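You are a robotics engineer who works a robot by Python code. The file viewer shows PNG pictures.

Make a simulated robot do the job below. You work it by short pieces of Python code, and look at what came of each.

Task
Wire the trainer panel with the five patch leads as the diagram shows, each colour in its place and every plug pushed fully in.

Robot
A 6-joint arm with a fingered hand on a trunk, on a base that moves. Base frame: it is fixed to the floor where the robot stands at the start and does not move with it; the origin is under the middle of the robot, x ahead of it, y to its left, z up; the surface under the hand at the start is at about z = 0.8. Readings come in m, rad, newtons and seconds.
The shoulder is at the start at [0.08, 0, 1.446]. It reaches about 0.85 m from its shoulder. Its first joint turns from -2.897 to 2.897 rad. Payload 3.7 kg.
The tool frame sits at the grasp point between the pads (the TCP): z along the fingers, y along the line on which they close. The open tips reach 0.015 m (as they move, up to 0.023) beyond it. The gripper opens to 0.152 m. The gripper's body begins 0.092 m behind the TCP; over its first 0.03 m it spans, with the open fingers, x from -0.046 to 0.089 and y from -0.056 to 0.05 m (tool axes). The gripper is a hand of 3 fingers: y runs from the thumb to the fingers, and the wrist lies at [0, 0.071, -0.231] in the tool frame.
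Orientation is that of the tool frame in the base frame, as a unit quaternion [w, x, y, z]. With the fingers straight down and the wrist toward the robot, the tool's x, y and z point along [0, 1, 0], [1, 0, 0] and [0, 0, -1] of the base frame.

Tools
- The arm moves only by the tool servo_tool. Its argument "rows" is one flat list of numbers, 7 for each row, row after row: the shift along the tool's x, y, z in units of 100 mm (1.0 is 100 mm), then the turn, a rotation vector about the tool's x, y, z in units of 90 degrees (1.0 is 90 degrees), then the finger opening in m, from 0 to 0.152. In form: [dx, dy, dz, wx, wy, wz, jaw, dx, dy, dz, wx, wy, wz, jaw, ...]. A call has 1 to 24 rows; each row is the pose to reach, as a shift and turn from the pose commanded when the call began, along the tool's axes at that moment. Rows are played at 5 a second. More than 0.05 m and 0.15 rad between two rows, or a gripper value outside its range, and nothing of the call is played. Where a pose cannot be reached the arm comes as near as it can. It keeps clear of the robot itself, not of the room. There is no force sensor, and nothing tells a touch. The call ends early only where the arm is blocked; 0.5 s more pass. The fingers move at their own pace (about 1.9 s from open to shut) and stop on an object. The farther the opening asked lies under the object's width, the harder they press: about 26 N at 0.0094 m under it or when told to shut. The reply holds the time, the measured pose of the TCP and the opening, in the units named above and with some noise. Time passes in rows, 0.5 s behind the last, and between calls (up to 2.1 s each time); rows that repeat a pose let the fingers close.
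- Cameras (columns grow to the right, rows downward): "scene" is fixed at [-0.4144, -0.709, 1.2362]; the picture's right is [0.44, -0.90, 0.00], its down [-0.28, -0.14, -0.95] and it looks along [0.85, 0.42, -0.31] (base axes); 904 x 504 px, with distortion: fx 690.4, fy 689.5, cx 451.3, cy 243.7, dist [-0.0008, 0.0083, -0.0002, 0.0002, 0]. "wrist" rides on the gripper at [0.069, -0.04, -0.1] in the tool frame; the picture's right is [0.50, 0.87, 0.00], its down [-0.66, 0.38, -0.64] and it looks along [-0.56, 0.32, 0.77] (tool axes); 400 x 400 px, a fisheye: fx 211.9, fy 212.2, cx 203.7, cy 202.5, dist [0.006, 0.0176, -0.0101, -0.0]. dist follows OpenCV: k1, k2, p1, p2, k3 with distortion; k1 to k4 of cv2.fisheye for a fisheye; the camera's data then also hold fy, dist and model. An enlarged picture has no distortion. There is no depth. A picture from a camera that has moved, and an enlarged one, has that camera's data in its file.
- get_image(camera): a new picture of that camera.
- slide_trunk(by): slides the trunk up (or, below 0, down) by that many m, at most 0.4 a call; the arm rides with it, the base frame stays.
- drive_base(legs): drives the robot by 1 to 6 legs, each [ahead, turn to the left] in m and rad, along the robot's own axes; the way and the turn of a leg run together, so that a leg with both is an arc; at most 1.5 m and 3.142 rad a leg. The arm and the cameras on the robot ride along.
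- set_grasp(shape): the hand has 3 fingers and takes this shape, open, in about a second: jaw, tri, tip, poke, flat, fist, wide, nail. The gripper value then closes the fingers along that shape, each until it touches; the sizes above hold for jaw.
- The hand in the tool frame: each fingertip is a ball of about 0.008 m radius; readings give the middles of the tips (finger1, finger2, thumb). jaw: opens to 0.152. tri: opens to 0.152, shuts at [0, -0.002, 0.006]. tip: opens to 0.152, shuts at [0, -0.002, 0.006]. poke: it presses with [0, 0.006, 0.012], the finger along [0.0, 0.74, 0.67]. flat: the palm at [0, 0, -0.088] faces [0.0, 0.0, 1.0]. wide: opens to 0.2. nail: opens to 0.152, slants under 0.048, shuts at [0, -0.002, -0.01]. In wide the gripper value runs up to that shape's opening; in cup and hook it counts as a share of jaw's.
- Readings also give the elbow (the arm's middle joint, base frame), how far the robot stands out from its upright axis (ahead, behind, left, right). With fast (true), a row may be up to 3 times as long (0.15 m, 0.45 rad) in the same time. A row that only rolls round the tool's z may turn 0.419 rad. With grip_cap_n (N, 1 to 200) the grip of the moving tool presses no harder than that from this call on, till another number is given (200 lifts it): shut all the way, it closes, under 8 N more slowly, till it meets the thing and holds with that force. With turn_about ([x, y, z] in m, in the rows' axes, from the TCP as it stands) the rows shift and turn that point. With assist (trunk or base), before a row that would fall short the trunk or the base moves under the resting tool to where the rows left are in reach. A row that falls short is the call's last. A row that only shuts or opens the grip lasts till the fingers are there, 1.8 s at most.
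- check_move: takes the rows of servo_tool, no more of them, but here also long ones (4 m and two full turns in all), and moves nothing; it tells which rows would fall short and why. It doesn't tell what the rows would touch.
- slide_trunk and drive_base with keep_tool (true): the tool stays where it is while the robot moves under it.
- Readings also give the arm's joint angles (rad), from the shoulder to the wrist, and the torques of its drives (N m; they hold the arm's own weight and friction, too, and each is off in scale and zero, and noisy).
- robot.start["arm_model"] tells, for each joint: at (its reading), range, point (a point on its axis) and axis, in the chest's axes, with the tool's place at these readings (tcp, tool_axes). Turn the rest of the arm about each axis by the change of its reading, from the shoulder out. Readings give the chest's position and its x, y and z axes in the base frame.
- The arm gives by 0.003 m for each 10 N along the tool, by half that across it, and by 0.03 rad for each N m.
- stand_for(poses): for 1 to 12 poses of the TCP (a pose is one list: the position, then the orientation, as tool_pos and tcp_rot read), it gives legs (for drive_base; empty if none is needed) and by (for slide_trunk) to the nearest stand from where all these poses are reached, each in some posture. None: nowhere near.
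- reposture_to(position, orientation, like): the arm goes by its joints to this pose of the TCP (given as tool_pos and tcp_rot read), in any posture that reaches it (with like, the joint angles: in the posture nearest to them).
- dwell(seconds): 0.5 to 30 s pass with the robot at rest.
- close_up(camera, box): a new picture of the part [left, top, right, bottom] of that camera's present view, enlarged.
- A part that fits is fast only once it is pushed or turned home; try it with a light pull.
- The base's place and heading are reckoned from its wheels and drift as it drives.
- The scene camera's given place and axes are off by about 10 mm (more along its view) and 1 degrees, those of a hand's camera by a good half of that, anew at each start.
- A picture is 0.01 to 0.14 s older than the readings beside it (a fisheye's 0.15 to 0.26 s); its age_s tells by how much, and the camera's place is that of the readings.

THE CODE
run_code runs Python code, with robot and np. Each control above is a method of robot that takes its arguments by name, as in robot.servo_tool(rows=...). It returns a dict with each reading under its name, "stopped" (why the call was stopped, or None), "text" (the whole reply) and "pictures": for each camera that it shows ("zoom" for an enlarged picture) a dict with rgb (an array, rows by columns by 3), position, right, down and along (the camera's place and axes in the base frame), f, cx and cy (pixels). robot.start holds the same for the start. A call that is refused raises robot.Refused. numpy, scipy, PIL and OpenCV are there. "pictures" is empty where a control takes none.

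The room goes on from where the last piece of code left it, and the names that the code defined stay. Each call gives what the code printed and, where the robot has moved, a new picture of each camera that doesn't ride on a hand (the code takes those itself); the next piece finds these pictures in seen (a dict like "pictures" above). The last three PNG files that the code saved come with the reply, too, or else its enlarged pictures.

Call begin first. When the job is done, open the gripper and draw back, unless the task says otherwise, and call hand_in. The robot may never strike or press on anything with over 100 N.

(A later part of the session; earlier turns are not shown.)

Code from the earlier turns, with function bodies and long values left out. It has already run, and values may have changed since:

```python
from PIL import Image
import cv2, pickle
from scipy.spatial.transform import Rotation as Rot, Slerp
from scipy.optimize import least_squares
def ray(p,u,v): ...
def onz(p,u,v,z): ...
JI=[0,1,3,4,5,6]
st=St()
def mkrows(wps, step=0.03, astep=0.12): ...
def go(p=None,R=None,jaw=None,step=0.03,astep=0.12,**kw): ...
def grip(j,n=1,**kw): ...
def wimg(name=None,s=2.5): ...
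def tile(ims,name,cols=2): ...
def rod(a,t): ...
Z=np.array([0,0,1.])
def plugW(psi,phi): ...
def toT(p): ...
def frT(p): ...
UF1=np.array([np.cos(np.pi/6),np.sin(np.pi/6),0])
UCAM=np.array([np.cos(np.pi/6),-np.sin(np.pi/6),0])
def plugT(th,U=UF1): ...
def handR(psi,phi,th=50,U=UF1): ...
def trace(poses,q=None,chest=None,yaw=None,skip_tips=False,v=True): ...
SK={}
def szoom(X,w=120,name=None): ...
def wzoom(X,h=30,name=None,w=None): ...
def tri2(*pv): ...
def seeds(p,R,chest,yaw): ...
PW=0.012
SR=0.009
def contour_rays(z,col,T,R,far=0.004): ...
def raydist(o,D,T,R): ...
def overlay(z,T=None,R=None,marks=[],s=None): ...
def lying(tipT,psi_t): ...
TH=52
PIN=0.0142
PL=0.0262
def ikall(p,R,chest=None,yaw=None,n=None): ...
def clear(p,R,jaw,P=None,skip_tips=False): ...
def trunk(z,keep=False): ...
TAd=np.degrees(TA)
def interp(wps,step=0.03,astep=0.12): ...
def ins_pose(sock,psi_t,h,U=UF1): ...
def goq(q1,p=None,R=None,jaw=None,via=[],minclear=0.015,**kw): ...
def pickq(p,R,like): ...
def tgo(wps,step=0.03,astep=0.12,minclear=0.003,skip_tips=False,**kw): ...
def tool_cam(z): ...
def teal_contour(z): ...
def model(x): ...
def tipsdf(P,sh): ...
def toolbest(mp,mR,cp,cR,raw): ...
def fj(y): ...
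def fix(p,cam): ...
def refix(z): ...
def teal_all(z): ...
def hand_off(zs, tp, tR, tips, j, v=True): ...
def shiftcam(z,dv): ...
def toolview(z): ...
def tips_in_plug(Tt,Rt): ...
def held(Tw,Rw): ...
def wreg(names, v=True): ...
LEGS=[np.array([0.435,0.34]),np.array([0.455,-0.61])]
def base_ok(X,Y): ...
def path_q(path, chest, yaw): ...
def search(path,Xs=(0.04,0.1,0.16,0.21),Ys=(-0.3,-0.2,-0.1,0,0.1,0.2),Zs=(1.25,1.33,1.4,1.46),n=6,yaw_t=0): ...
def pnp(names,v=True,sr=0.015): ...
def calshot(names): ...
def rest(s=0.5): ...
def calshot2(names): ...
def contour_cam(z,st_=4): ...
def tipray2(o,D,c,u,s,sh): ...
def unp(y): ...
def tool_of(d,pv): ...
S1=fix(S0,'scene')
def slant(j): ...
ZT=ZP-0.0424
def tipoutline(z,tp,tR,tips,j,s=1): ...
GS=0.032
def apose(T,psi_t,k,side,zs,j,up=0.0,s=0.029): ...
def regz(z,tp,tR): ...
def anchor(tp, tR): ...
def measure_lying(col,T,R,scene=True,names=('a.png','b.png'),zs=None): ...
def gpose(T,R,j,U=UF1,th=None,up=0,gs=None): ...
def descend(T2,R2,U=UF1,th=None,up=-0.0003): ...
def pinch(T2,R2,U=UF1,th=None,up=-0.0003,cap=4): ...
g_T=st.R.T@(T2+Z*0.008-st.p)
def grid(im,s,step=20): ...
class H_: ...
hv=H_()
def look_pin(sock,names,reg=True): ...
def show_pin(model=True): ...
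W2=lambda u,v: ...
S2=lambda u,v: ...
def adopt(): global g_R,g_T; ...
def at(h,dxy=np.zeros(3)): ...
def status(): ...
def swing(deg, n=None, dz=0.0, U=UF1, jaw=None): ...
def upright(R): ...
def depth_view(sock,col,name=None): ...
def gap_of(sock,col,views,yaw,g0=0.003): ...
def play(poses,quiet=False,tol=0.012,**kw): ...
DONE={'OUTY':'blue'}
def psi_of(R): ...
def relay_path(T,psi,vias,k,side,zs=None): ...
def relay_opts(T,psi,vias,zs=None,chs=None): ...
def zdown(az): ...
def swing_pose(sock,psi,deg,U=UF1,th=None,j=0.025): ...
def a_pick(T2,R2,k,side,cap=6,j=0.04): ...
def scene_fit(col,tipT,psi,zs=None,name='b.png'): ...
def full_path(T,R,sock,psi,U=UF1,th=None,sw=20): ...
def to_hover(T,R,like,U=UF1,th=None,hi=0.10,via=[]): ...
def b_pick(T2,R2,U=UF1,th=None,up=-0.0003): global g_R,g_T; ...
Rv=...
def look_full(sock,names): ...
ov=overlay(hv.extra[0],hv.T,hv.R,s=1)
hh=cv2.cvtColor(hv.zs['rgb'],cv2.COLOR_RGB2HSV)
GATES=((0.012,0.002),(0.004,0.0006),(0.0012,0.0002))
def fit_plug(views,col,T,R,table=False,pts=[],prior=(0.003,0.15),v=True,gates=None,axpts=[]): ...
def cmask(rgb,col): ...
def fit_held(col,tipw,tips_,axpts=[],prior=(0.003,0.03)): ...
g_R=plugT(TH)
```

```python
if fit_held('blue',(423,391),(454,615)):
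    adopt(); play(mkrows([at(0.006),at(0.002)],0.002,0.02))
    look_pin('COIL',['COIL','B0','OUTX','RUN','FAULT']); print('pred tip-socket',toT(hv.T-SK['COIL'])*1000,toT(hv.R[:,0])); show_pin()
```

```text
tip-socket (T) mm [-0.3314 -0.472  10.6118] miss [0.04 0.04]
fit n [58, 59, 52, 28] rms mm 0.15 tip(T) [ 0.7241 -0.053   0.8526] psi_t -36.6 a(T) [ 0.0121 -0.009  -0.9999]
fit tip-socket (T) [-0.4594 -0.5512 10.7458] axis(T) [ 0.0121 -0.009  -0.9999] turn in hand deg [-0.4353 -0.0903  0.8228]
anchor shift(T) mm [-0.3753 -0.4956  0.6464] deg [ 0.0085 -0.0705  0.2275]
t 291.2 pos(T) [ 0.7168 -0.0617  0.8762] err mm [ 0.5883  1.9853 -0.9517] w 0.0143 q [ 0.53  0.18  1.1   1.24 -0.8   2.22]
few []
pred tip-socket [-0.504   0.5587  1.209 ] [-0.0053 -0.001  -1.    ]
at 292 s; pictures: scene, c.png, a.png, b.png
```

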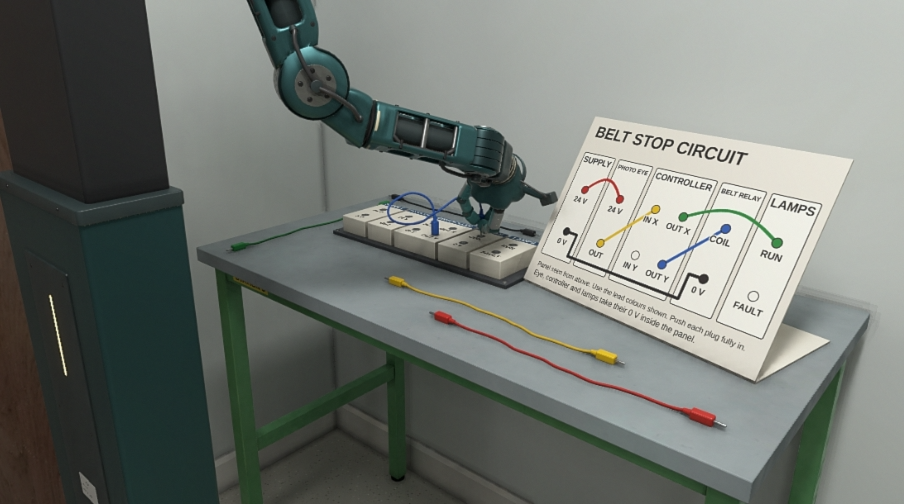

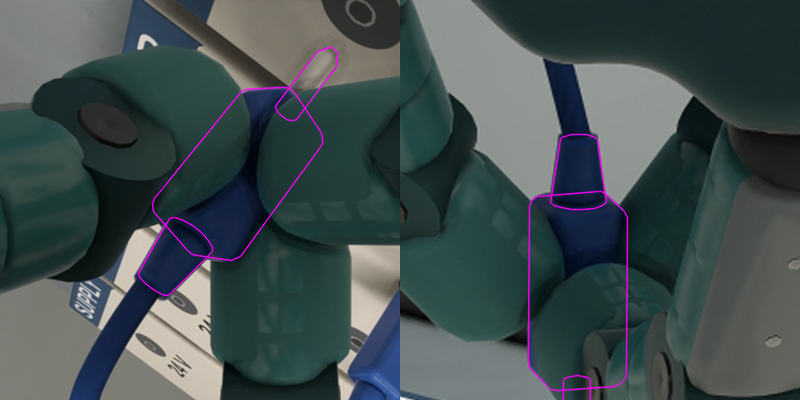

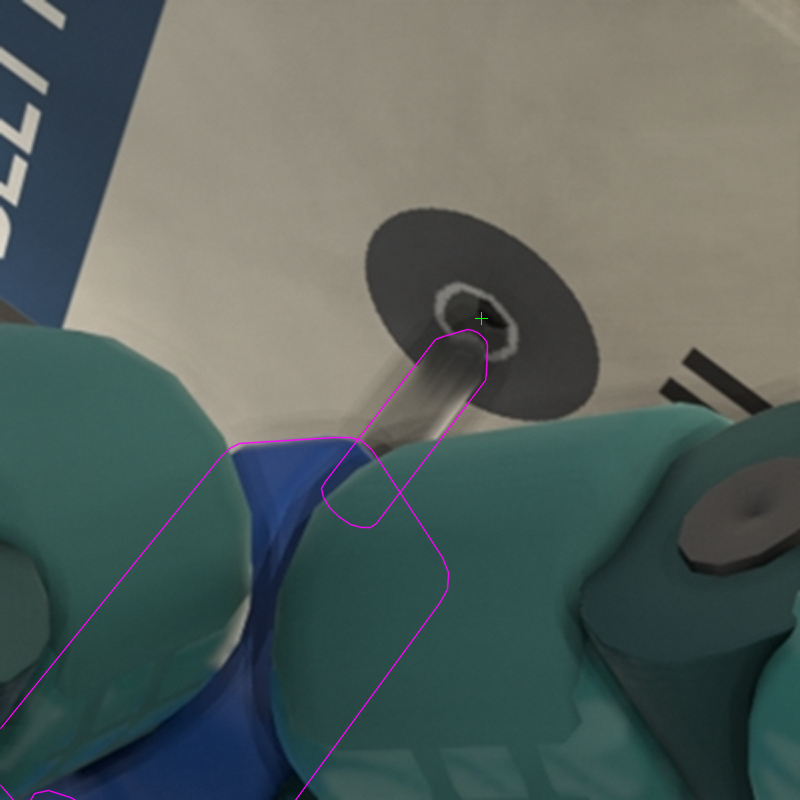

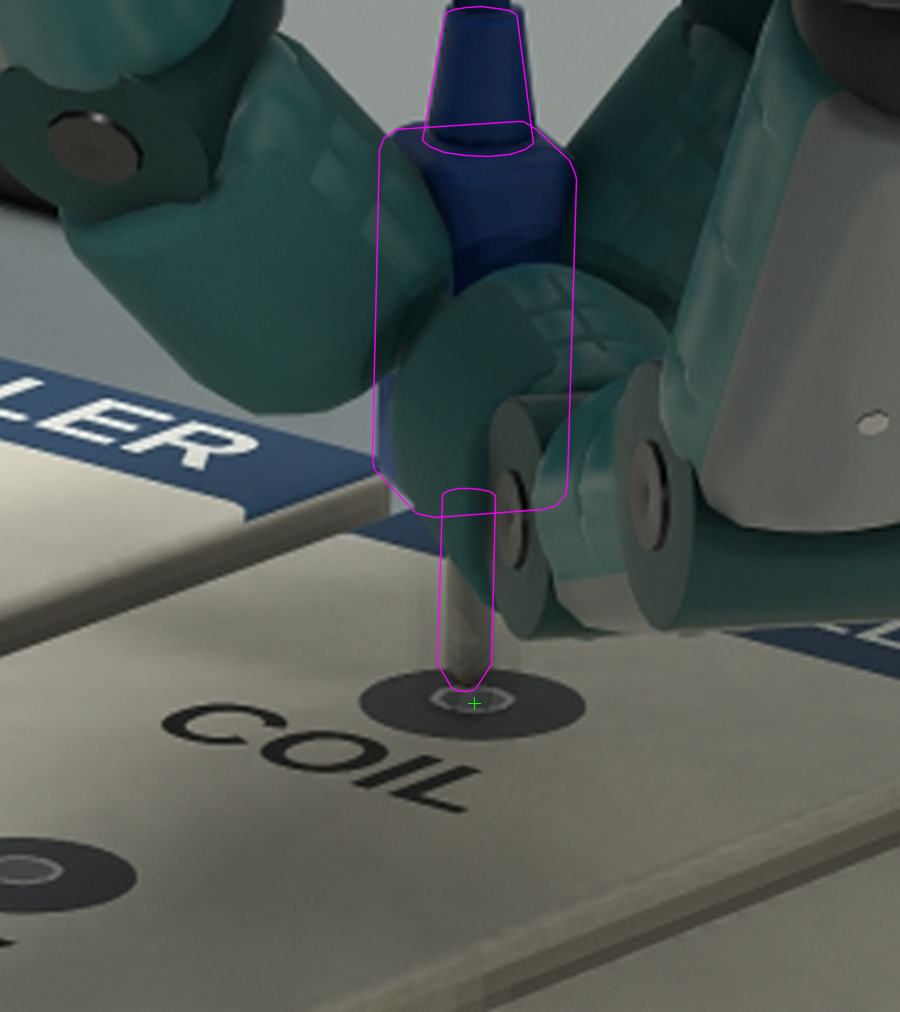

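```python
def final_fix(tipw,tips_,ringw=None):
    zw=hv.zw
    if ringw is not None:   # shift the wrist view so that the ring falls on its place
        o,d=ray(*W2(*ringw)); e=SK[hv.sock]+Z*0.0003-o; dv=e-d*(e@d); zw=shiftcam(zw,dv)
    X,m=tri2((zw,)+W2(*tipw)[1:],S2(*tips_)); e=X-(st.p+st.R@g_T); print('tip-socket (T) mm',toT(X-SK[hv.sock])*1000,'miss',m,'cmd error',toT(e)*1000); st.p=st.p+e
def push_in(depth=0.0095):
    play([at(0.0018)]*2+[at(h) for h in np.arange(0.001,-depth-1e-5,-0.001)],quiet=True); rest(); status()
    zw=wzoom(SK[hv.sock]+Z*0.012,36); zs=szoom(SK[hv.sock]+Z*0.018,70)
    tile([overlay(zw,s=1),zs['rgb'][50:450,252:652]],'a.png')
final_fix((473,340),(468,686),(477,321)); status(); push_in()
```

```text
tip-socket (T) mm [-0.4789  0.2075  1.3699] miss [0.04 0.04] cmd error [-0.4789  0.2075 -0.6301]
   meas-cmd [ 0.2933  0.6592 -1.4216] tips [  5.2   3.7   0.9 -12.    7.    4.6  -0.8 -14.    4.4] tq [-0.08, 8.44, 0.72, 4.2, 1.01, -0.05, -0.05]
   meas-cmd [1.7865 0.8834 0.1483] tips [  5.2   3.7   0.9 -10.6   8.    5.4  -0.8 -14.    4.4] tq [-0.28, 8.19, 0.33, 3.26, 0.42, 0.05, -0.17]
at 295 s; pictures: scene, a.png
```

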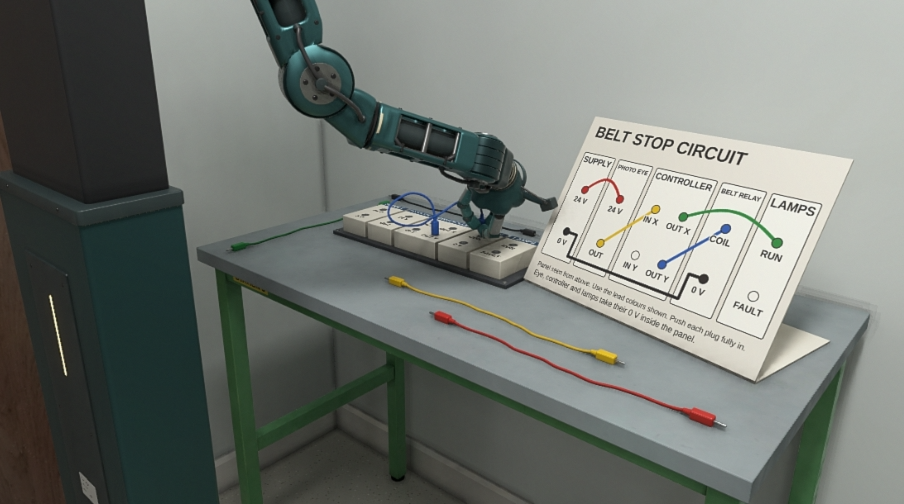

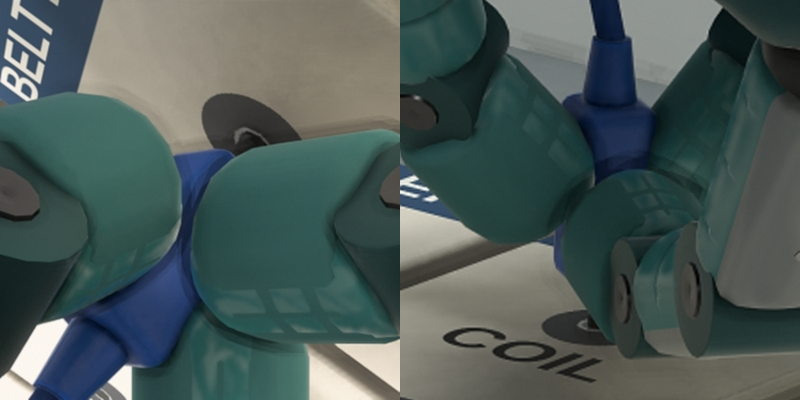

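```python
def swing_release(deg=24,U=UF1):
    ps=swing(deg,dz=0.001,U=U); me,mm,dj,w,q=trace(ps)
    if me>0.002 or mm<0.03: print('not played'); return False
    if not play(ps): return False
    grip(0.018,2,quiet=True); grip(0.03,1,quiet=True); rest(); return True
def center_over(sock,dyaw=0,names=None,h=0.0475):
    r_=pnp(names) if names else None
    if r_ is not None: anchor(*r_)
    Ru=rod(Z,np.radians(dyaw))@upright(st.R)
    mid=(SK[sock]+Z*0.036,st.R,0.03)
    ok=tgo([mid,(SK[sock]+Z*h,Ru,0.03)],step=0.004,astep=0.05); rest(); return ok
if swing_release(24):
    a1=szoom(SK['COIL']+Z*0.022,70)['rgb'][:,226:678]
    center_over('COIL',25,['RUN','FAULT','B0','OUTX','INX'])
    tp,tR=pnp(['RUN','FAULT','B0','OUTX','INX','INY']); 
    zw=regz(wzoom(SK['COIL']+Z*0.02,42),tp,tR); zs2=szoom(SK['COIL']+Z*0.022,70); T,R=gap_of('COIL','blue',[zw,zs2],-125,0.006)
    tile([a1,overlay(zs2,T,R)[:,226:678],overlay(zw,T,R,s=1)],'a.png',cols=3); szoom(SK['COIL']+frT([0,0.05,0.06]),260,'b.png')
```

```text
trace: err 0.0000 marg 0.22 dq 0.09 clear (0.0062, 'panel', 0) qend [ 0.3   0.19  1.3   0.47 -0.76  2.78]
t 297.8 pos(T) [ 0.7184 -0.0619  0.8688] err mm [ 1.1275  0.6559 -2.2758] w 0.0142 q [ 0.3   0.19  1.29  0.47 -0.75  2.79]
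pnp ['RUN', 'FAULT', 'B0'] rot(T) deg [ 0.0831  0.5767 -0.1157] cam shift [ 1.6612 -0.4851 -1.065 ] rms mrad 0.15 tcp true-cmd (T) [ 1.4306 -0.074  -0.6666]
anchor shift(T) mm [ 1.4306 -0.074  -0.6666] deg [ 0.318   0.6178 -0.3086]
trace: err 0.0001 marg 0.15 dq 0.04 clear (0.0101, 'panel', 0) qend [ 0.21  0.27  1.31  0.41 -1.    2.47]
t 303.1 pos(T) [ 0.7229 -0.0508  0.8906] err mm [-1.2135  2.0733  1.2046] w 0.0288 q [ 0.2   0.26  1.32  0.42 -0.99  2.47]
pnp ['RUN', 'FAULT', 'B0', 'INX', 'INY'] rot(T) deg [-0.0293 -0.2527  0.1226] cam shift [-0.0105  0.6095  0.588 ] rms mrad 0.35 tcp true-cmd (T) [-0.7978  1.3868  1.1172]
   gap mm 6.81 off [0.1535 0.2523] axis [ 0.0052 -0.0399 -0.9992]
at 304 s; pictures: scene, a.png, b.png
```

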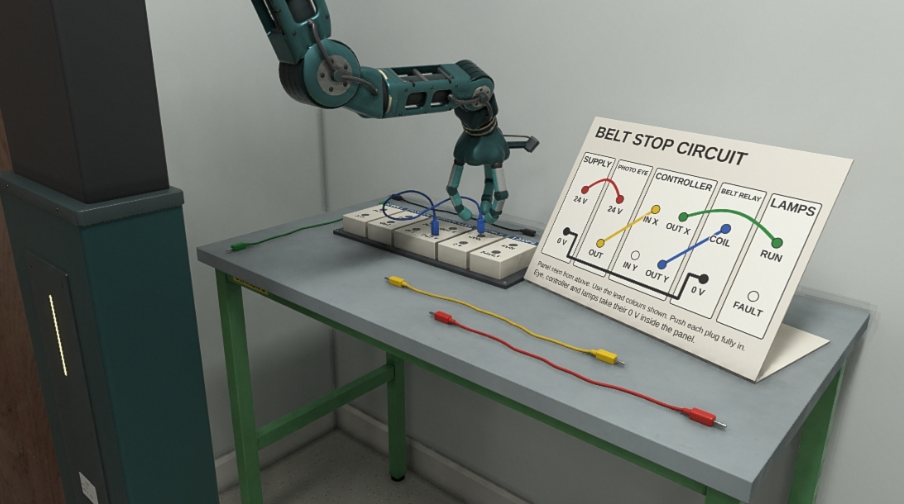

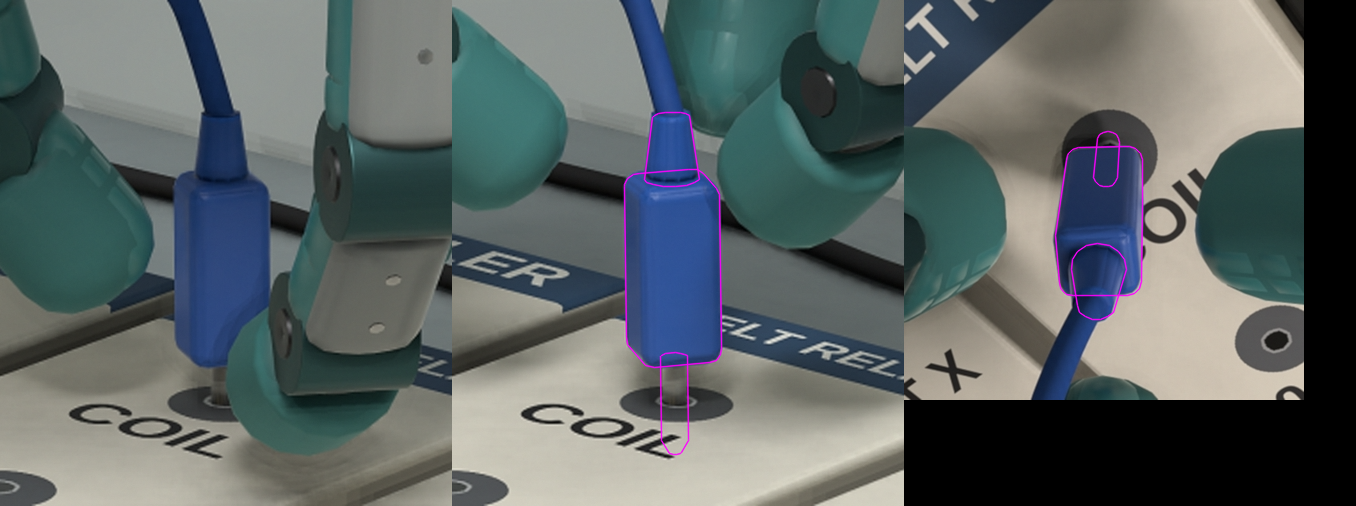

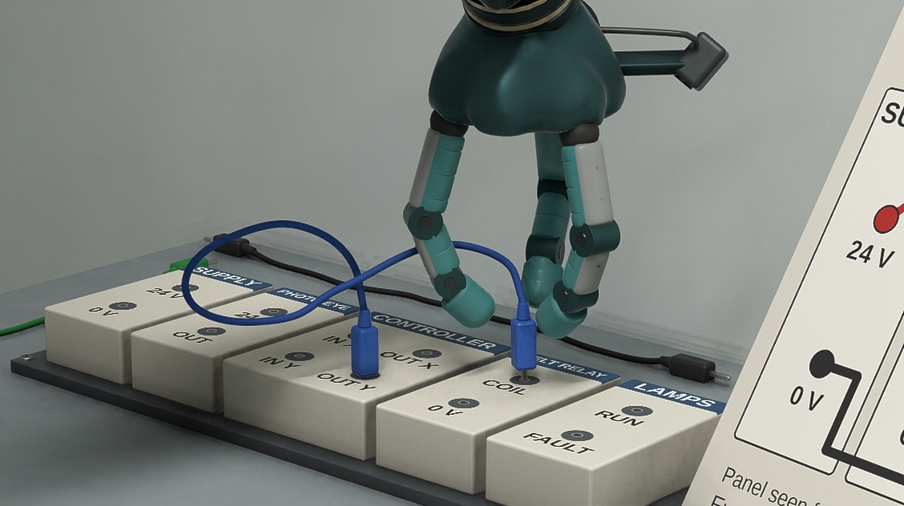

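```python
def press(sock,col,gap,names,yaw,total=0.021):
    p0=SK[sock]+Z*(0.0413+gap); Ru=st.R.copy()
    go(p0,Ru,0.016,step=0.003,quiet=True); grip(0.0,2,grip_cap_n=200,quiet=True); rest(); tq0=np.array(st.r['joint torques']); z0=st.mp[2]; print('tips',st.tips.ravel()*1000); ims=[]
    for dz in (gap+0.005,gap+0.010,gap+0.015):
        go(p0-Z*dz,step=0.0015,quiet=True,tol=0.05); print('  cmd %.1f moved %.1f'%(dz*1000,(z0-st.mp[2])*1000),'dtq',np.round(np.array(st.r['joint torques'])-tq0,1)[JI],'side',toT(st.mp-p0)[:2]*1000)
    ims.append(szoom(SK[sock]+Z*0.02,70)['rgb'][:,276:628])
    go(p0-Z*(gap-0.0005),step=0.004,tol=0.05,quiet=True); grip(0.03,1,quiet=True); go(p0+Z*0.002,step=0.003,quiet=True); rest()
    r_=pnp(names); tp,tR=r_ if r_ is not None else (st.p,st.R)
    zw=regz(wzoom(SK[sock]+Z*0.015,40),tp,tR); zs2=szoom(SK[sock]+Z*0.02,70); T,R=gap_of(sock,col,[zw,zs2],yaw,0.001)
    tile(ims+[overlay(zs2,T,R)[:,276:628],overlay(zw,T,R,s=1)],'a.png',cols=3); return T,R
anchor(tp,tR); press('COIL','blue',0.0068,['RUN','FAULT','B0','INX','INY'],-125);
```

```text
anchor shift(T) mm [-0.7978  1.3868  1.1172] deg [-0.1414 -0.7089  0.178 ]
tips [ 6.1  3.8  5.7 -9.8  4.9  7.1  0.4 -7.9  6. ]
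  cmd 11.8 moved 6.8 dtq [-1.2 -1.8 -2.6  0.4 -0.3  0.1] side [ 1.5631 -1.9865]
  cmd 16.8 moved 7.1 dtq [-1.  -4.3 -3.6  0.2 -0.4  0. ] side [ 1.6687 -2.3723]
  cmd 21.8 moved 7.7 dtq [-0.6 -7.1 -6.2 -0.6 -0.1 -0.2] side [ 0.3437 -1.6982]
pnp ['RUN', 'FAULT', 'B0', 'INX', 'INY'] rot(T) deg [-0.1088 -0.153  -0.0162] cam shift [ 0.3211 -0.9958  0.5649] rms mrad 0.34 tcp true-cmd (T) [ 0.3778 -1.0157 -0.2229]
   gap mm 0.66 off [0.0913 0.1706] axis [ 0.0148 -0.0144 -0.9998]
at 314 s; pictures: scene, a.png
```

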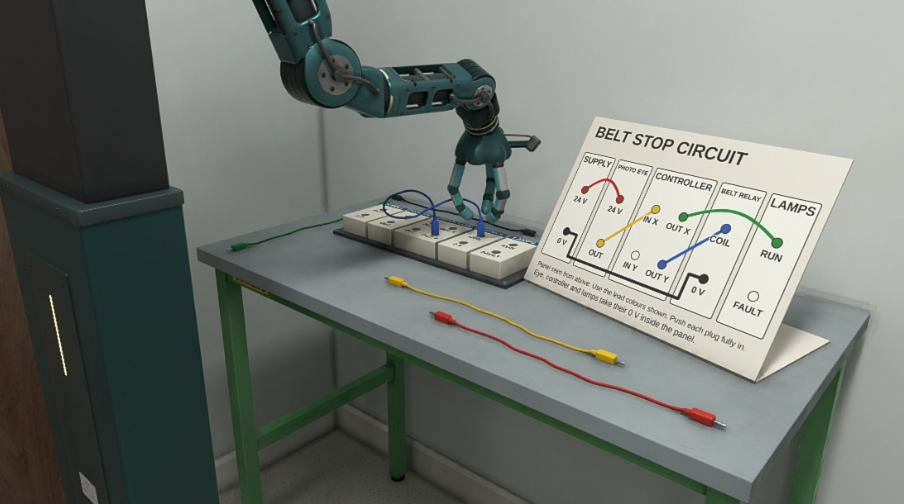

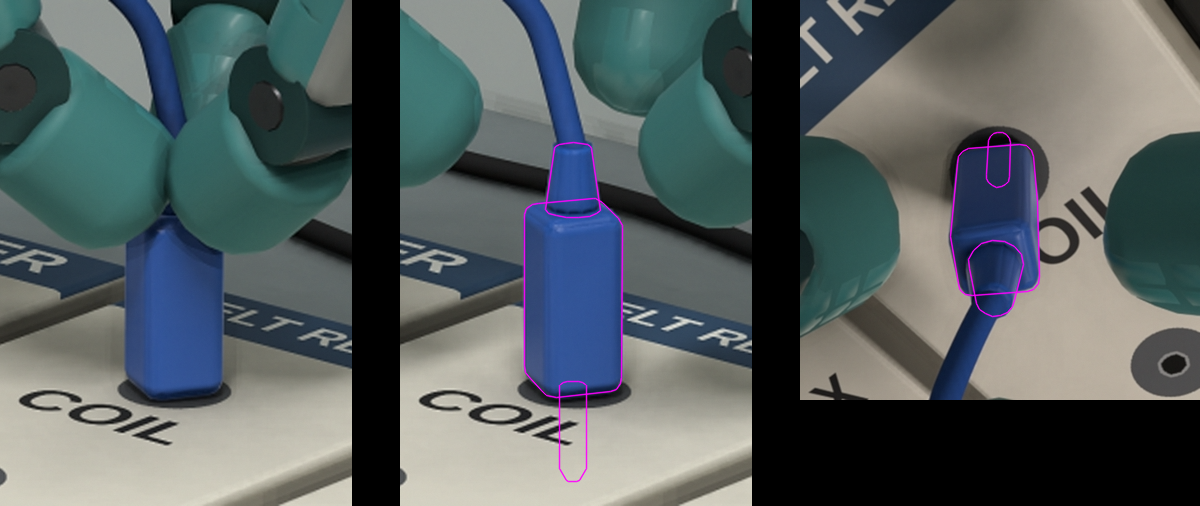

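```python
DONE['COIL']='blue'
go(st.p+Z*0.03,jaw=0.05,step=0.01); go(st.p+Z*0.09+frT([-0.02,0.0,0]),step=0.02)
def overview(P=(0.67,0.03,1.04),psi=-45,th=38,jaw=0.152,name='c.png'):
    p=frT(P); R=handR(psi+TAd,0,th,UCAM); q1=pickq(p,R,st.q[JI])
    if q1 is None: print('no ik'); return
    if goq(q1,p,R,jaw=jaw,minclear=0.03): rest(); return fix(wimg(name),'wrist')
print(st.q[JI]); 
for psi in (-50,-35,-20,0): print(psi,[np.round(q,2) for q in ikall(frT([0.67,0.03,1.04]),handR(psi+TAd,0,38,UCAM))])
```

```text
t 314.7 pos(T) [ 0.7238 -0.0512  0.9206] err mm [-0.4145  1.472  -1.3954] w 0.0496 q [ 0.21  0.25  1.44  0.39 -1.1   2.52]
t 316.1 pos(T) [ 0.7035 -0.0511  1.0115] err mm [-0.724   1.5921 -0.4954] w 0.0501 q [ 0.22  0.24  1.81  0.36 -1.43  2.64]
[ 0.22   0.239  1.813  0.356 -1.431  2.642]
-50 []
-35 [array([-0.33, -0.18,  2.14,  2.79,  0.86, -0.27]), array([-0.33, -0.18,  2.14, -0.35, -0.86,  2.87])]
-20 [array([-0.13, -0.23,  2.19,  0.22, -0.82,  2.3 ])]
0 [array([ 0.15, -0.19,  2.16,  0.82, -1.13,  1.69])]
at 316 s; pictures: scene
```

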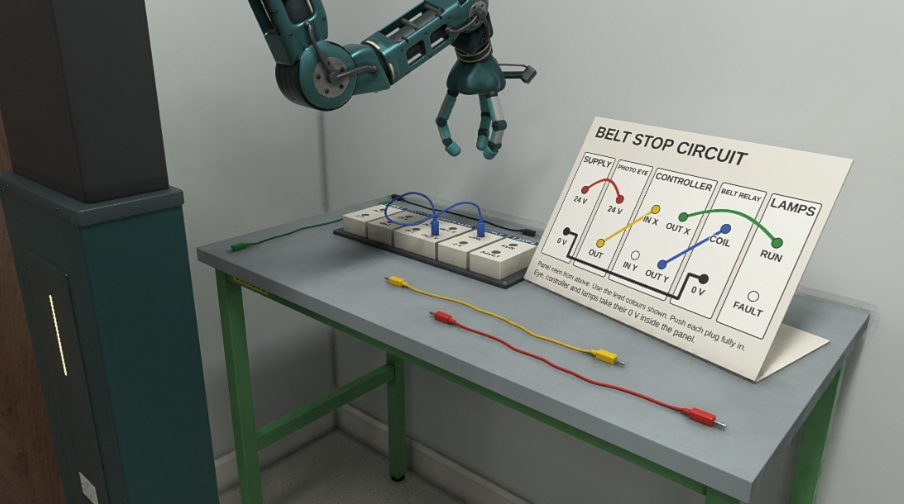

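```python
w=overview(psi=-10); zo=wzoom(frT([0.69,0.04,0.86]),95,'a.png',w=w); Image.fromarray(overlay(zo)).save('a.png'); szoom(frT([0.68,0.05,0.88]),240,'b.png');
```

```text
trace: err 0.0000 marg 0.38 dq 0.11 clear (0.0952, 'diagram', 19) qend [ 0.01 -0.23  2.18  0.57 -0.94  1.94]
t 318.3 pos(T) [0.6716 0.0311 1.0386] err mm [ 1.8418  0.6015 -1.4   ] w 0.1516 q [ 0.01 -0.23  2.18  0.56 -0.94  1.94]
at 319 s; pictures: scene, c.png, a.png, b.png
```

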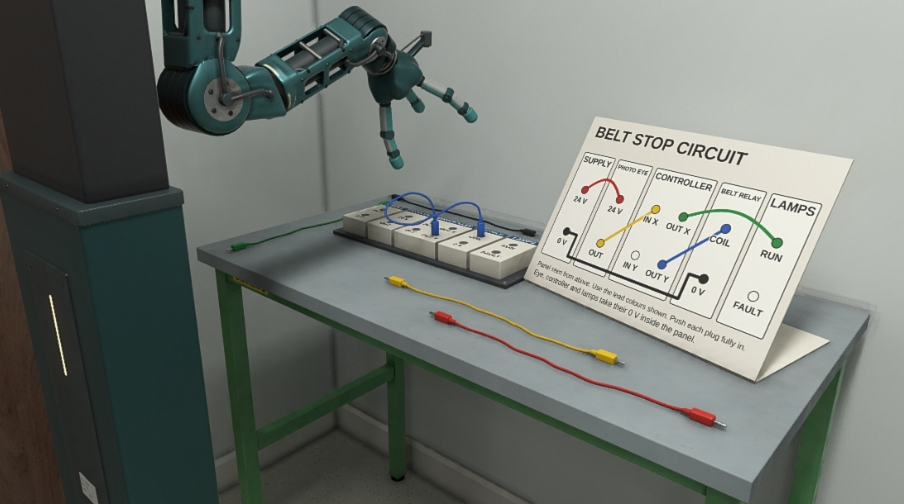

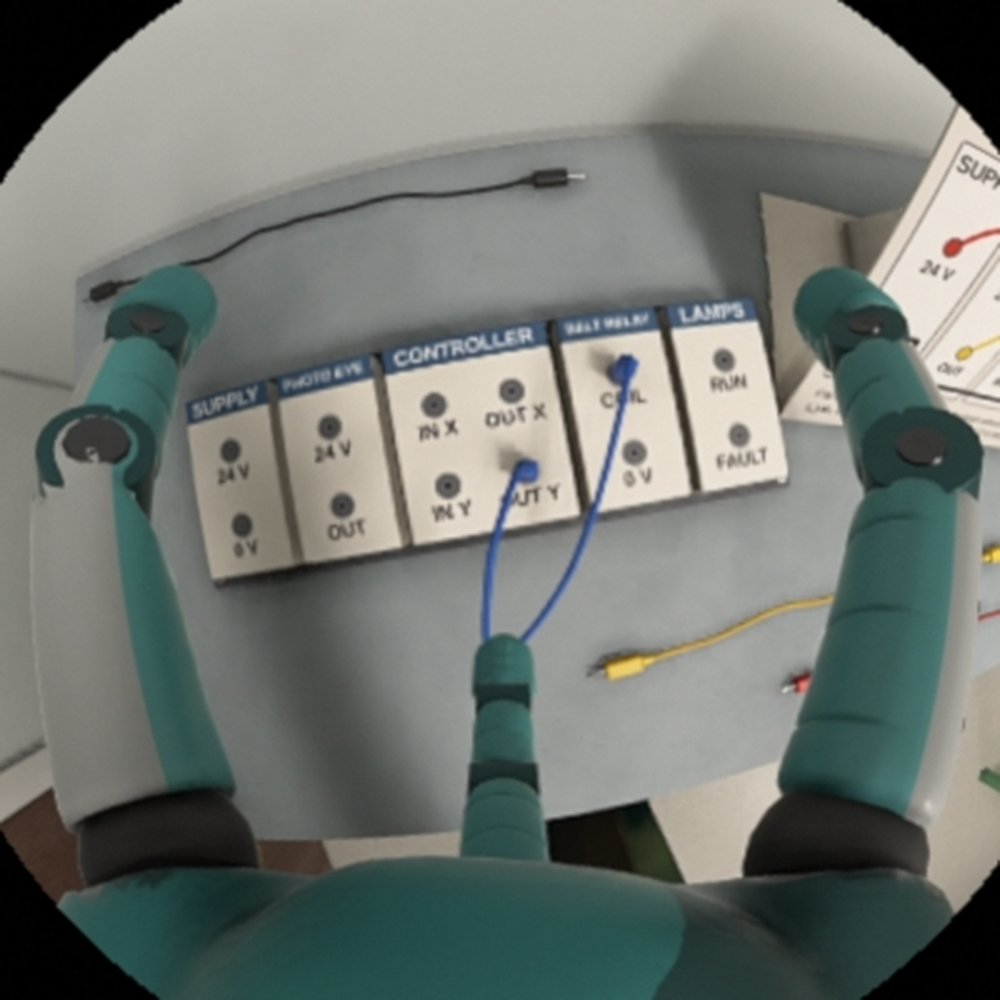

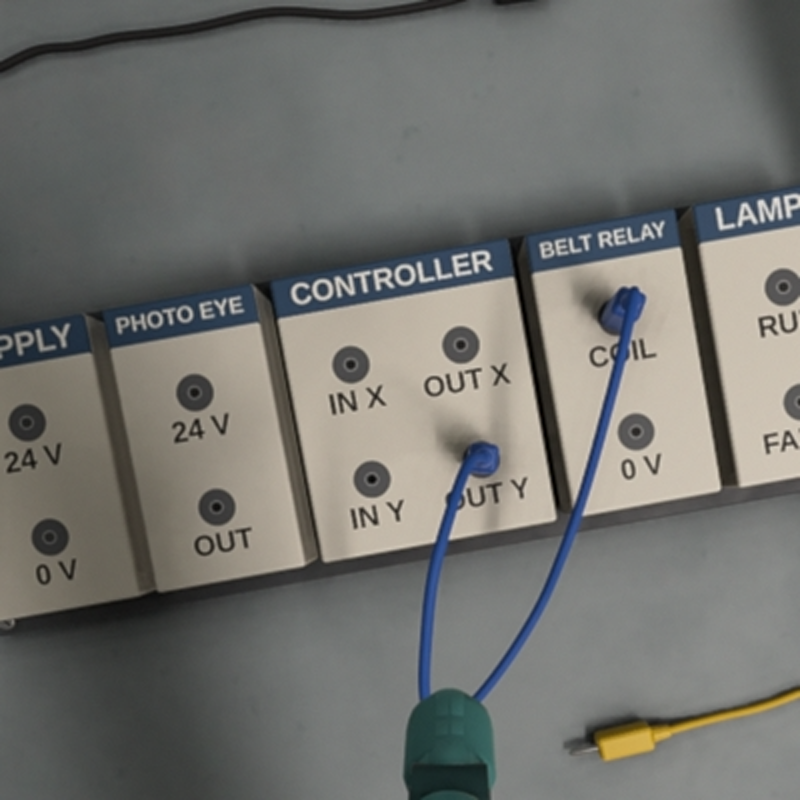

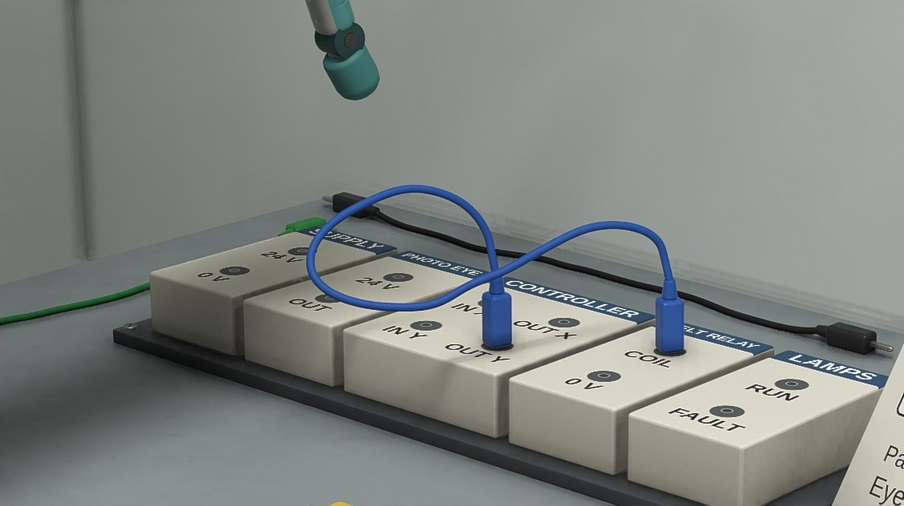

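```python
tp,tR=pnp(['RUN','FAULT','B0','INX','INY','OUTX','P24','S0'])
Tg1,Rg1=scene_fit('green',[0.415,0.32],180)
print('g2 guess',toT(onz(S1,385,205,ZT+0.011)))
Tg2,Rg2=lying([0.86,0.33],0)
def ip_(sock,psi,h,U=UF1,th=None): return gpose(SK[sock]+Z*h,plugW(psi+TAd,90),0.0,U,th)
def ins_path(sock,psi,U=UF1,sw=24): return interp([ip_(sock,psi,0.07,U),ip_(sock,psi,-0.008,U),swing_pose(sock,psi,sw,U)],0.06,0.2)
def base_ok(X,Y): return X<=0.225 and Y<0.3 and all(np.hypot(X-l[0],Y-l[1])>0.325 for l in LEGS)
for sock,psis in (('OUTX',(-65,-72,-78)),('RUN',(-138,-145,-152))):
    for psi in psis:
        pth=ins_path(sock,psi); print(sock,psi,min(clear(*p,skip_tips=True) for p in pth)); search(pth,Xs=(0.2,0.22),Ys=(0,0.05,0.09),Zs=(1.3,1.35,1.4,1.44,1.475),n=3)
```

```text
pnp ['RUN', 'FAULT', 'B0', 'INX', 'INY', 'OUTX', 'P24', 'S0'] rot(T) deg [-0.0537 -0.2204  0.1108] cam shift [-2.0317  0.3     0.3299] rms mrad 0.09 tcp true-cmd (T) [-1.1024  0.3988 -0.5448]
fit n [121] rms mm 0.36 tip(T) [0.4216 0.3145 0.8055] psi_t -178.8 a(T) [-0.9998 -0.021   0.    ]
g2 guess [0.8236 0.3071 0.8105]
OUTX -65 (0.0125, 'diagram', 21)
0.25 0.2 0 1.35 0.32 [ 0.36  0.65  1.07  1.17 -1.76  2.28] [ 0.23  0.45  1.35  0.83 -1.6   2.14]
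0.21 0.22 0 1.35 0.25 [ 0.38  0.58  1.2   1.18 -1.8   2.33] [ 0.24  0.39  1.45  0.83 -1.64  2.16]
0.18 0.2 0 1.3 0.22 [ 0.36  0.67  1.23  1.21 -1.83  2.44] [ 0.23  0.48  1.49  0.84 -1.72  2.27]
OUTX -72 (0.0164, 'panel', 2)
0.35 0.22 0 1.4 0.3 [ 0.4   0.5   1.15  1.16 -1.66  2.25] [ 0.25  0.34  1.35  0.81 -1.44  2.13]
0.31 0.2 0 1.35 0.23 [ 0.38  0.57  1.22  1.17 -1.7   2.38] [ 0.24  0.41  1.43  0.8  -1.54  2.24]
0.28 0.22 0 1.35 0.2 [ 0.4   0.51  1.33  1.18 -1.73  2.42] [ 0.25  0.35  1.52  0.8  -1.57  2.26]
OUTX -78 (0.0164, 'panel', 2)
0.41 0.22 0 1.4 0.23 [ 0.41  0.43  1.27  1.15 -1.59  2.33] [ 0.25  0.3   1.41  0.78 -1.38  2.22]
0.37 0.2 0 1.35 0.19 [ 0.39  0.51  1.33  1.15 -1.63  2.46] [ 0.24  0.37  1.49  0.76 -1.48  2.33]
0.35 0.2 0 1.4 0.28 [ 0.39  0.5   1.16  1.15 -1.56  2.29] [ 0.24  0.36  1.31  0.78 -1.35  2.2 ]
RUN -138 (0.0095, 'diagram', 15)
0.36 0.22 0.09 1.475 0.32 [ 0.87  0.27  1.24  1.11 -0.98  2.41] [ 0.66  0.31  1.11  0.61 -0.75  2.57]
0.32 0.22 0.09 1.44 0.24 [ 0.87  0.26  1.39  1.03 -1.05  2.56] [ 0.66  0.28  1.28  0.53 -0.88  2.68]
0.31 0.2 0.09 1.44 0.25 [ 0.83  0.3   1.33  1.02 -1.    2.56] [ 0.63  0.34  1.2   0.52 -0.84  2.69]
RUN -145 (0.0124, 'diagram', 15)
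0.23 0.22 0.09 1.475 0.31 [ 0.84  0.2   1.34  1.04 -0.87  2.53] [ 0.63  0.27  1.16  0.48 -0.69  2.77]
0.21 0.2 0.09 1.475 0.33 [ 0.8   0.24  1.28  1.04 -0.82  2.54] [ 0.6   0.33  1.07  0.47 -0.65  2.79]
0.14 0.2 0.09 1.475 0.33 [ 0.8   0.24  1.28 -2.1   0.82 -0.6 ] [ 0.6   0.33  1.07 -2.68  0.65 -0.35]
RUN -152 (0.0129, 'diagram', 15)
none
at 319 s; pictures: b.png
```

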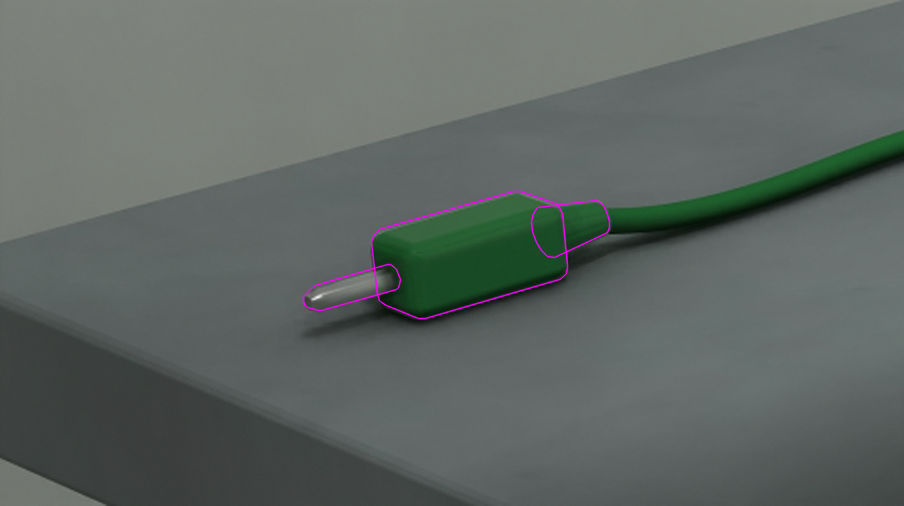

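```python
chs=[np.r_[st.chest[:2],z] for z in (1.44,1.473)]
for end in ((0.53,0.15,-90),(0.52,0.17,-100)):
    vias=[(0.47,0.24,-140,0.03),end+(0.02,),end+(0.0,)]; print(end); relay_opts(Tg1,-179,vias,chs=chs)
    Tq,Rq=lying(end[:2],end[2]); pth=full_path(Tq,Rq,'OUTX',-72); print(min(clear(*p,skip_tips=True) for p in pth)); search(pth,Xs=(0.2018,),Ys=(0.0055,),Zs=(1.33,1.36,1.39,1.42),n=3)
```

```text
(0.53, 0.15, -90)
(0.0141, 'table', 8)
none
(0.52, 0.17, -100)
[0.2  0.   1.47] 2 -1 (0.033, 'table', 2) (0.09, array([-0.95, -0.01,  1.62,  0.46, -1.06,  2.39]), array([-0.52,  0.27,  1.01,  0.44, -1.83,  0.69]))
(0.0141, 'table', 8)
none
at 319 s; pictures: none, as the robot has not moved
```

```python
def showq(poses,ch=None,yaw=None):
    for p,R,j in poses: print('  ',np.round(toT(p),3),[np.round(q,2) for q in seeds(p,R,st.chest if ch is None else ch,st.yaw if yaw is None else yaw) if q[4]<0.96])
for e in ((0.52,0.17,-100),(0.53,0.13,-80),(0.56,0.12,-70)):
    Tq,Rq=lying(e[:2],e[2]); print(e)
    for ch in (frT([0.2,0.005,1.40]),frT([0.1,0.1,1.40])): showq([gpose(Tq,Rq,0.03,up=0.02,gs=GS+0.035),gpose(Tq,Rq,0.03)],ch)
```

```text
(0.52, 0.17, -100)
   [0.531 0.234 0.842] [array([-1.07,  0.6 ,  0.61, -0.72, -1.5 , -2.54])]
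   [0.525 0.199 0.822] [array([-1.04,  0.47,  0.77, -0.73, -1.51, -2.58])]
   [0.531 0.234 0.842] [array([-0.76,  0.51,  0.77, -0.78, -1.36, -2.81])]
   [0.525 0.199 0.822] [array([-0.71,  0.42,  0.84, -0.79, -1.31, -2.83])]
(0.53, 0.13, -80)
   [0.519 0.194 0.842] [array([-1.15,  0.23,  1.23, -0.76, -1.51, -2.9 ])]
   [0.525 0.159 0.822] [array([-1.09,  0.15,  1.26, -0.77, -1.44, -2.91])]
   [0.519 0.194 0.842] [array([-0.77,  0.16,  1.32, -0.74, -1.27,  3.08])]
   [0.525 0.159 0.822] [array([-0.68,  0.12,  1.3 , -0.75, -1.16,  3.06])]
(0.56, 0.12, -70)
   [0.538 0.181 0.842] [array([-1.13,  0.13,  1.36, -0.76, -1.4 , -3.07])]
   [0.55  0.148 0.822] [array([-1.05,  0.07,  1.36, -0.77, -1.3 , -3.09])]
   [0.538 0.181 0.842] [array([-0.71,  0.09,  1.42, -0.69, -1.13,  2.88])]
   [0.55  0.148 0.822] [array([-0.6 ,  0.07,  1.37, -0.68, -1.01,  2.84])]
at 319 s; pictures: none, as the robot has not moved
```

```python
w=overview((0.70,0.2,1.0),psi=10,th=38,jaw=0.152)
tp,tR=pnp(['S24','S0','P24','POUT','INX','INY']); anchor(tp,tR); w=regz(w,tp,tR)
def wrist_fit(col,T,R,name='a.png',reg=None,h=30):
    for it in range(2):
        z=wzoom(T-R[:,0]*0.025,h); z=regz(z,*(reg or (st.p,st.R))); T,R=fit_plug([z],col,T,R,table=True,prior=(0.01,0.4),v=it==1)
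    if name: Image.fromarray(overlay(z,T,R)).save(name)
    return T,R
Tg2,Rg2=wrist_fit('green',*lying([0.85,0.308],0))
pth=full_path(Tg2,Rg2,'OUTX',-72); print(min(clear(*p,skip_tips=True) for p in pth)); search(pth,Xs=(0.2018,),Ys=(0.0055,),Zs=(1.27,1.3,1.33,1.36,1.39),n=4);
```

```text
trace: err 0.0000 marg 0.44 dq 0.07 clear (0.0926, 'panel', 6) qend [-0.39 -0.04  1.85  0.58 -0.79  1.89]
t 320.6 pos(T) [0.6988 0.2019 0.9996] err mm [-0.6749  2.1583 -0.4   ] w 0.1516 q [-0.39 -0.04  1.84  0.58 -0.78  1.9 ]
pnp ['S24', 'S0', 'P24', 'POUT', 'INX', 'INY'] rot(T) deg [ 0.0335 -0.0505  0.1388] cam shift [-1.0538 -0.6697 -0.8064] rms mrad 0.10 tcp true-cmd (T) [-1.8008 -0.0218 -1.8251]
anchor shift(T) mm [-1.8008 -0.0218 -1.8251] deg [-0.0878 -0.109   0.1809]
fit n [131] rms mm 0.24 tip(T) [0.8666 0.3269 0.8055] psi_t 2.2 a(T) [0.9993 0.0385 0.    ]
(0.0141, 'table', 8)
0.29 0.2018 0.0055 1.33 0.32 [-0.61  0.45  1.16  0.32 -0.91  1.23] [ 0.28  0.44  1.42  0.87 -1.6   2.28]
0.25 0.2018 0.0055 1.3 0.28 [-0.61  0.44  1.28  0.3  -1.02  1.27] [ 0.28  0.46  1.51  0.87 -1.67  2.36]
0.23 0.2018 0.0055 1.36 0.43 [-0.61  0.46  1.02  0.36 -0.79  1.17] [ 0.28  0.43  1.33  0.87 -1.53  2.19]
0.21 0.2018 0.0055 1.27 0.25 [-0.61  0.45  1.38  0.28 -1.12  1.31] [ 0.28  0.49  1.58  0.88 -1.73  2.43]
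at 321 s; pictures: scene, c.png, a.png
```

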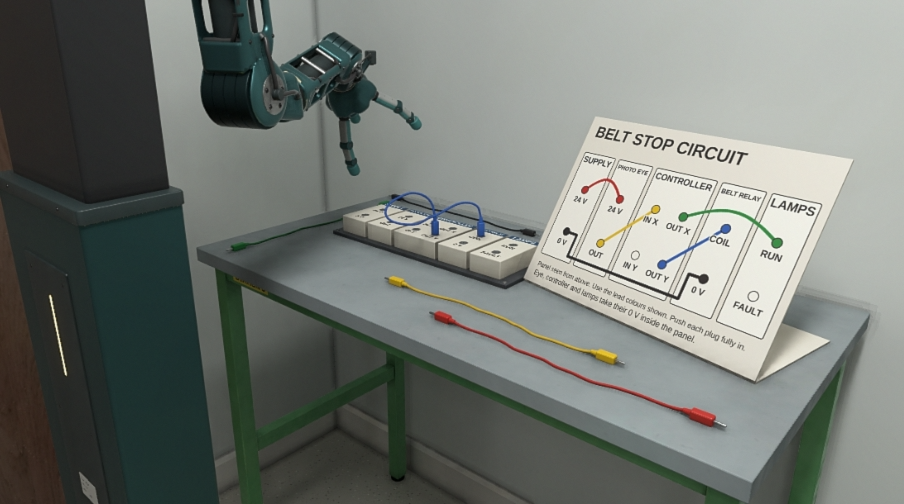

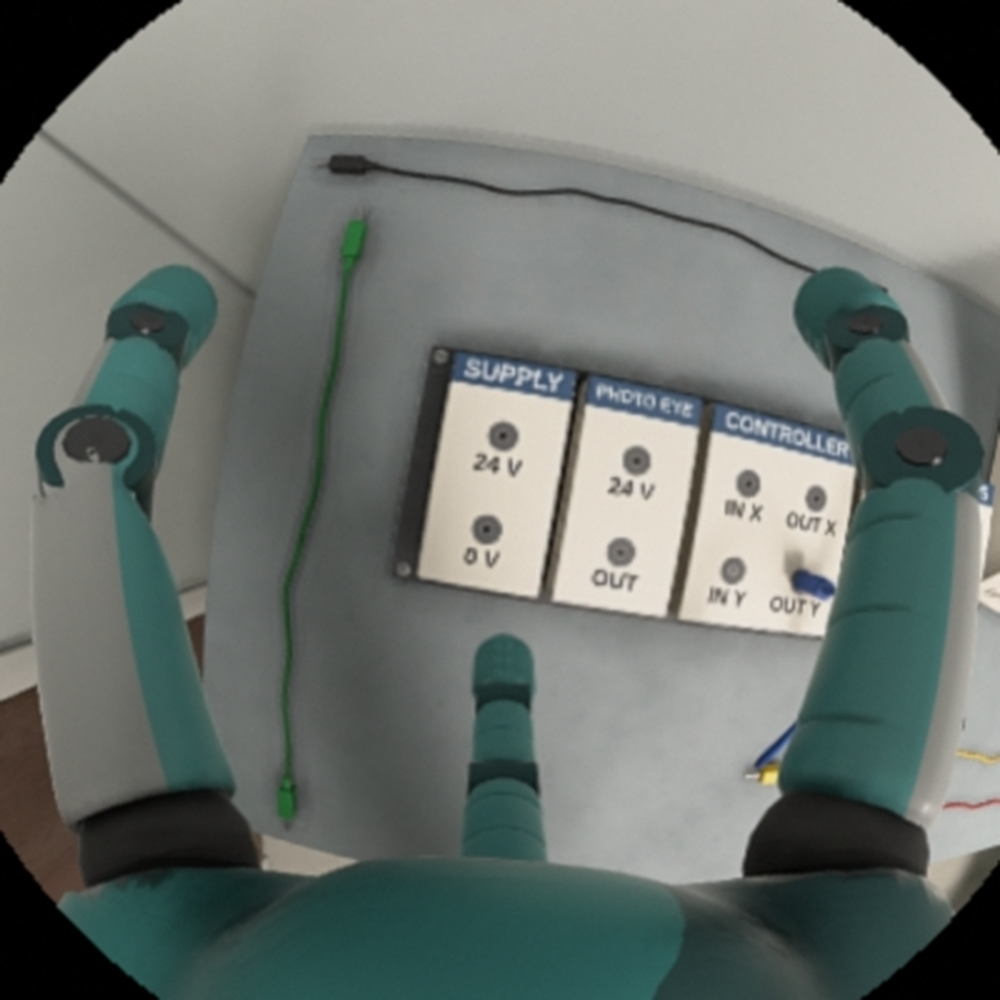

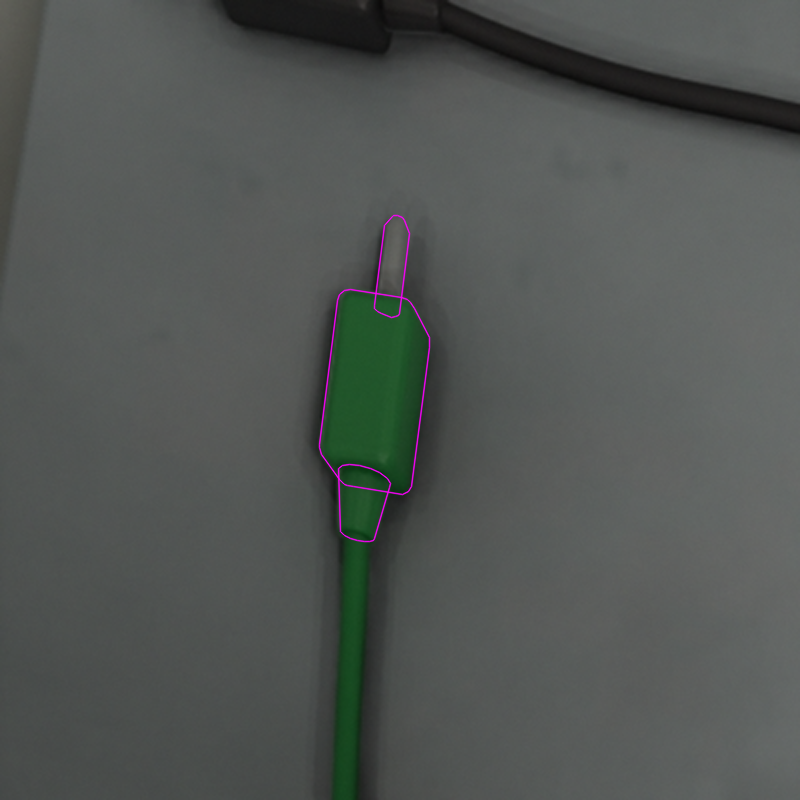

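```python
trunk(1.335,keep=True)
def measure_pnp(col,T,R,names,zs=None):
    zs=ZT if zs is None else zs; rest(); r_=pnp(names) if names else None
    if r_ is not None: anchor(*r_)
    w=regz(fix(wimg('c.png',2),'wrist'),st.p,st.R); c=T-R[:,0]*0.025; zw=regz(wzoom(c,min(60,0.042/np.linalg.norm(c-w['position'])*212),w=w),st.p,st.R)
    T2,R2=fit_plug([zw],col,np.r_[T[:2],zs+PW/2],R,table=True); Image.fromarray(overlay(zw,T2,R2)).save('a.png')
    zh=szoom(st.p,100); hand_off([zh],st.p,st.R,st.tips,st.r['width']); Image.fromarray(tipoutline(zh,st.p,st.R,st.tips,st.r['width'])).save('b.png')
    return T2,R2
if to_hover(Tg2,Rg2,[-0.61,0.45,1.16,0.32,-0.91,1.23]): T2,R2=measure_pnp('green',Tg2,Rg2,['S24','S0','P24','POUT','INX'])
```

```text
base(T) [0.2018 0.0054 0.    ] yaw_t -0.0 chest z 1.3361 tcp(T) [0.6994 0.2005 1.    ] stopped None
trace: err 0.0002 marg 0.44 dq 0.11 clear (0.0715, 'panel', 7) qend [-0.61  0.46  1.41  0.27 -1.17  1.32]
t 326.2 pos(T) [0.8008 0.3264 0.9194] err mm [-0.6049  2.176  -2.5515] w 0.034 q [-0.61  0.47  1.41  0.28 -1.16  1.33]
trace: err 0.0000 marg 0.89 dq 0.06 clear (0.0217, 'table', 6) qend [-0.61  0.46  1.12  0.33 -0.88  1.22]
t 327.8 pos(T) [0.8003 0.3246 0.84  ] err mm [-1.6074  0.5776 -1.9515] w 0.0304 q [-0.61  0.46  1.11  0.33 -0.88  1.22]
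few []
fit n [261] rms mm 0.19 tip(T) [0.8705 0.3254 0.8055] psi_t 2.2 a(T) [0.9993 0.0382 0.    ]
hand off right/up mm [-1.5941 -1.0466] n 89 rms 0.43
at 328 s; pictures: scene, c.png, a.png, b.png
```

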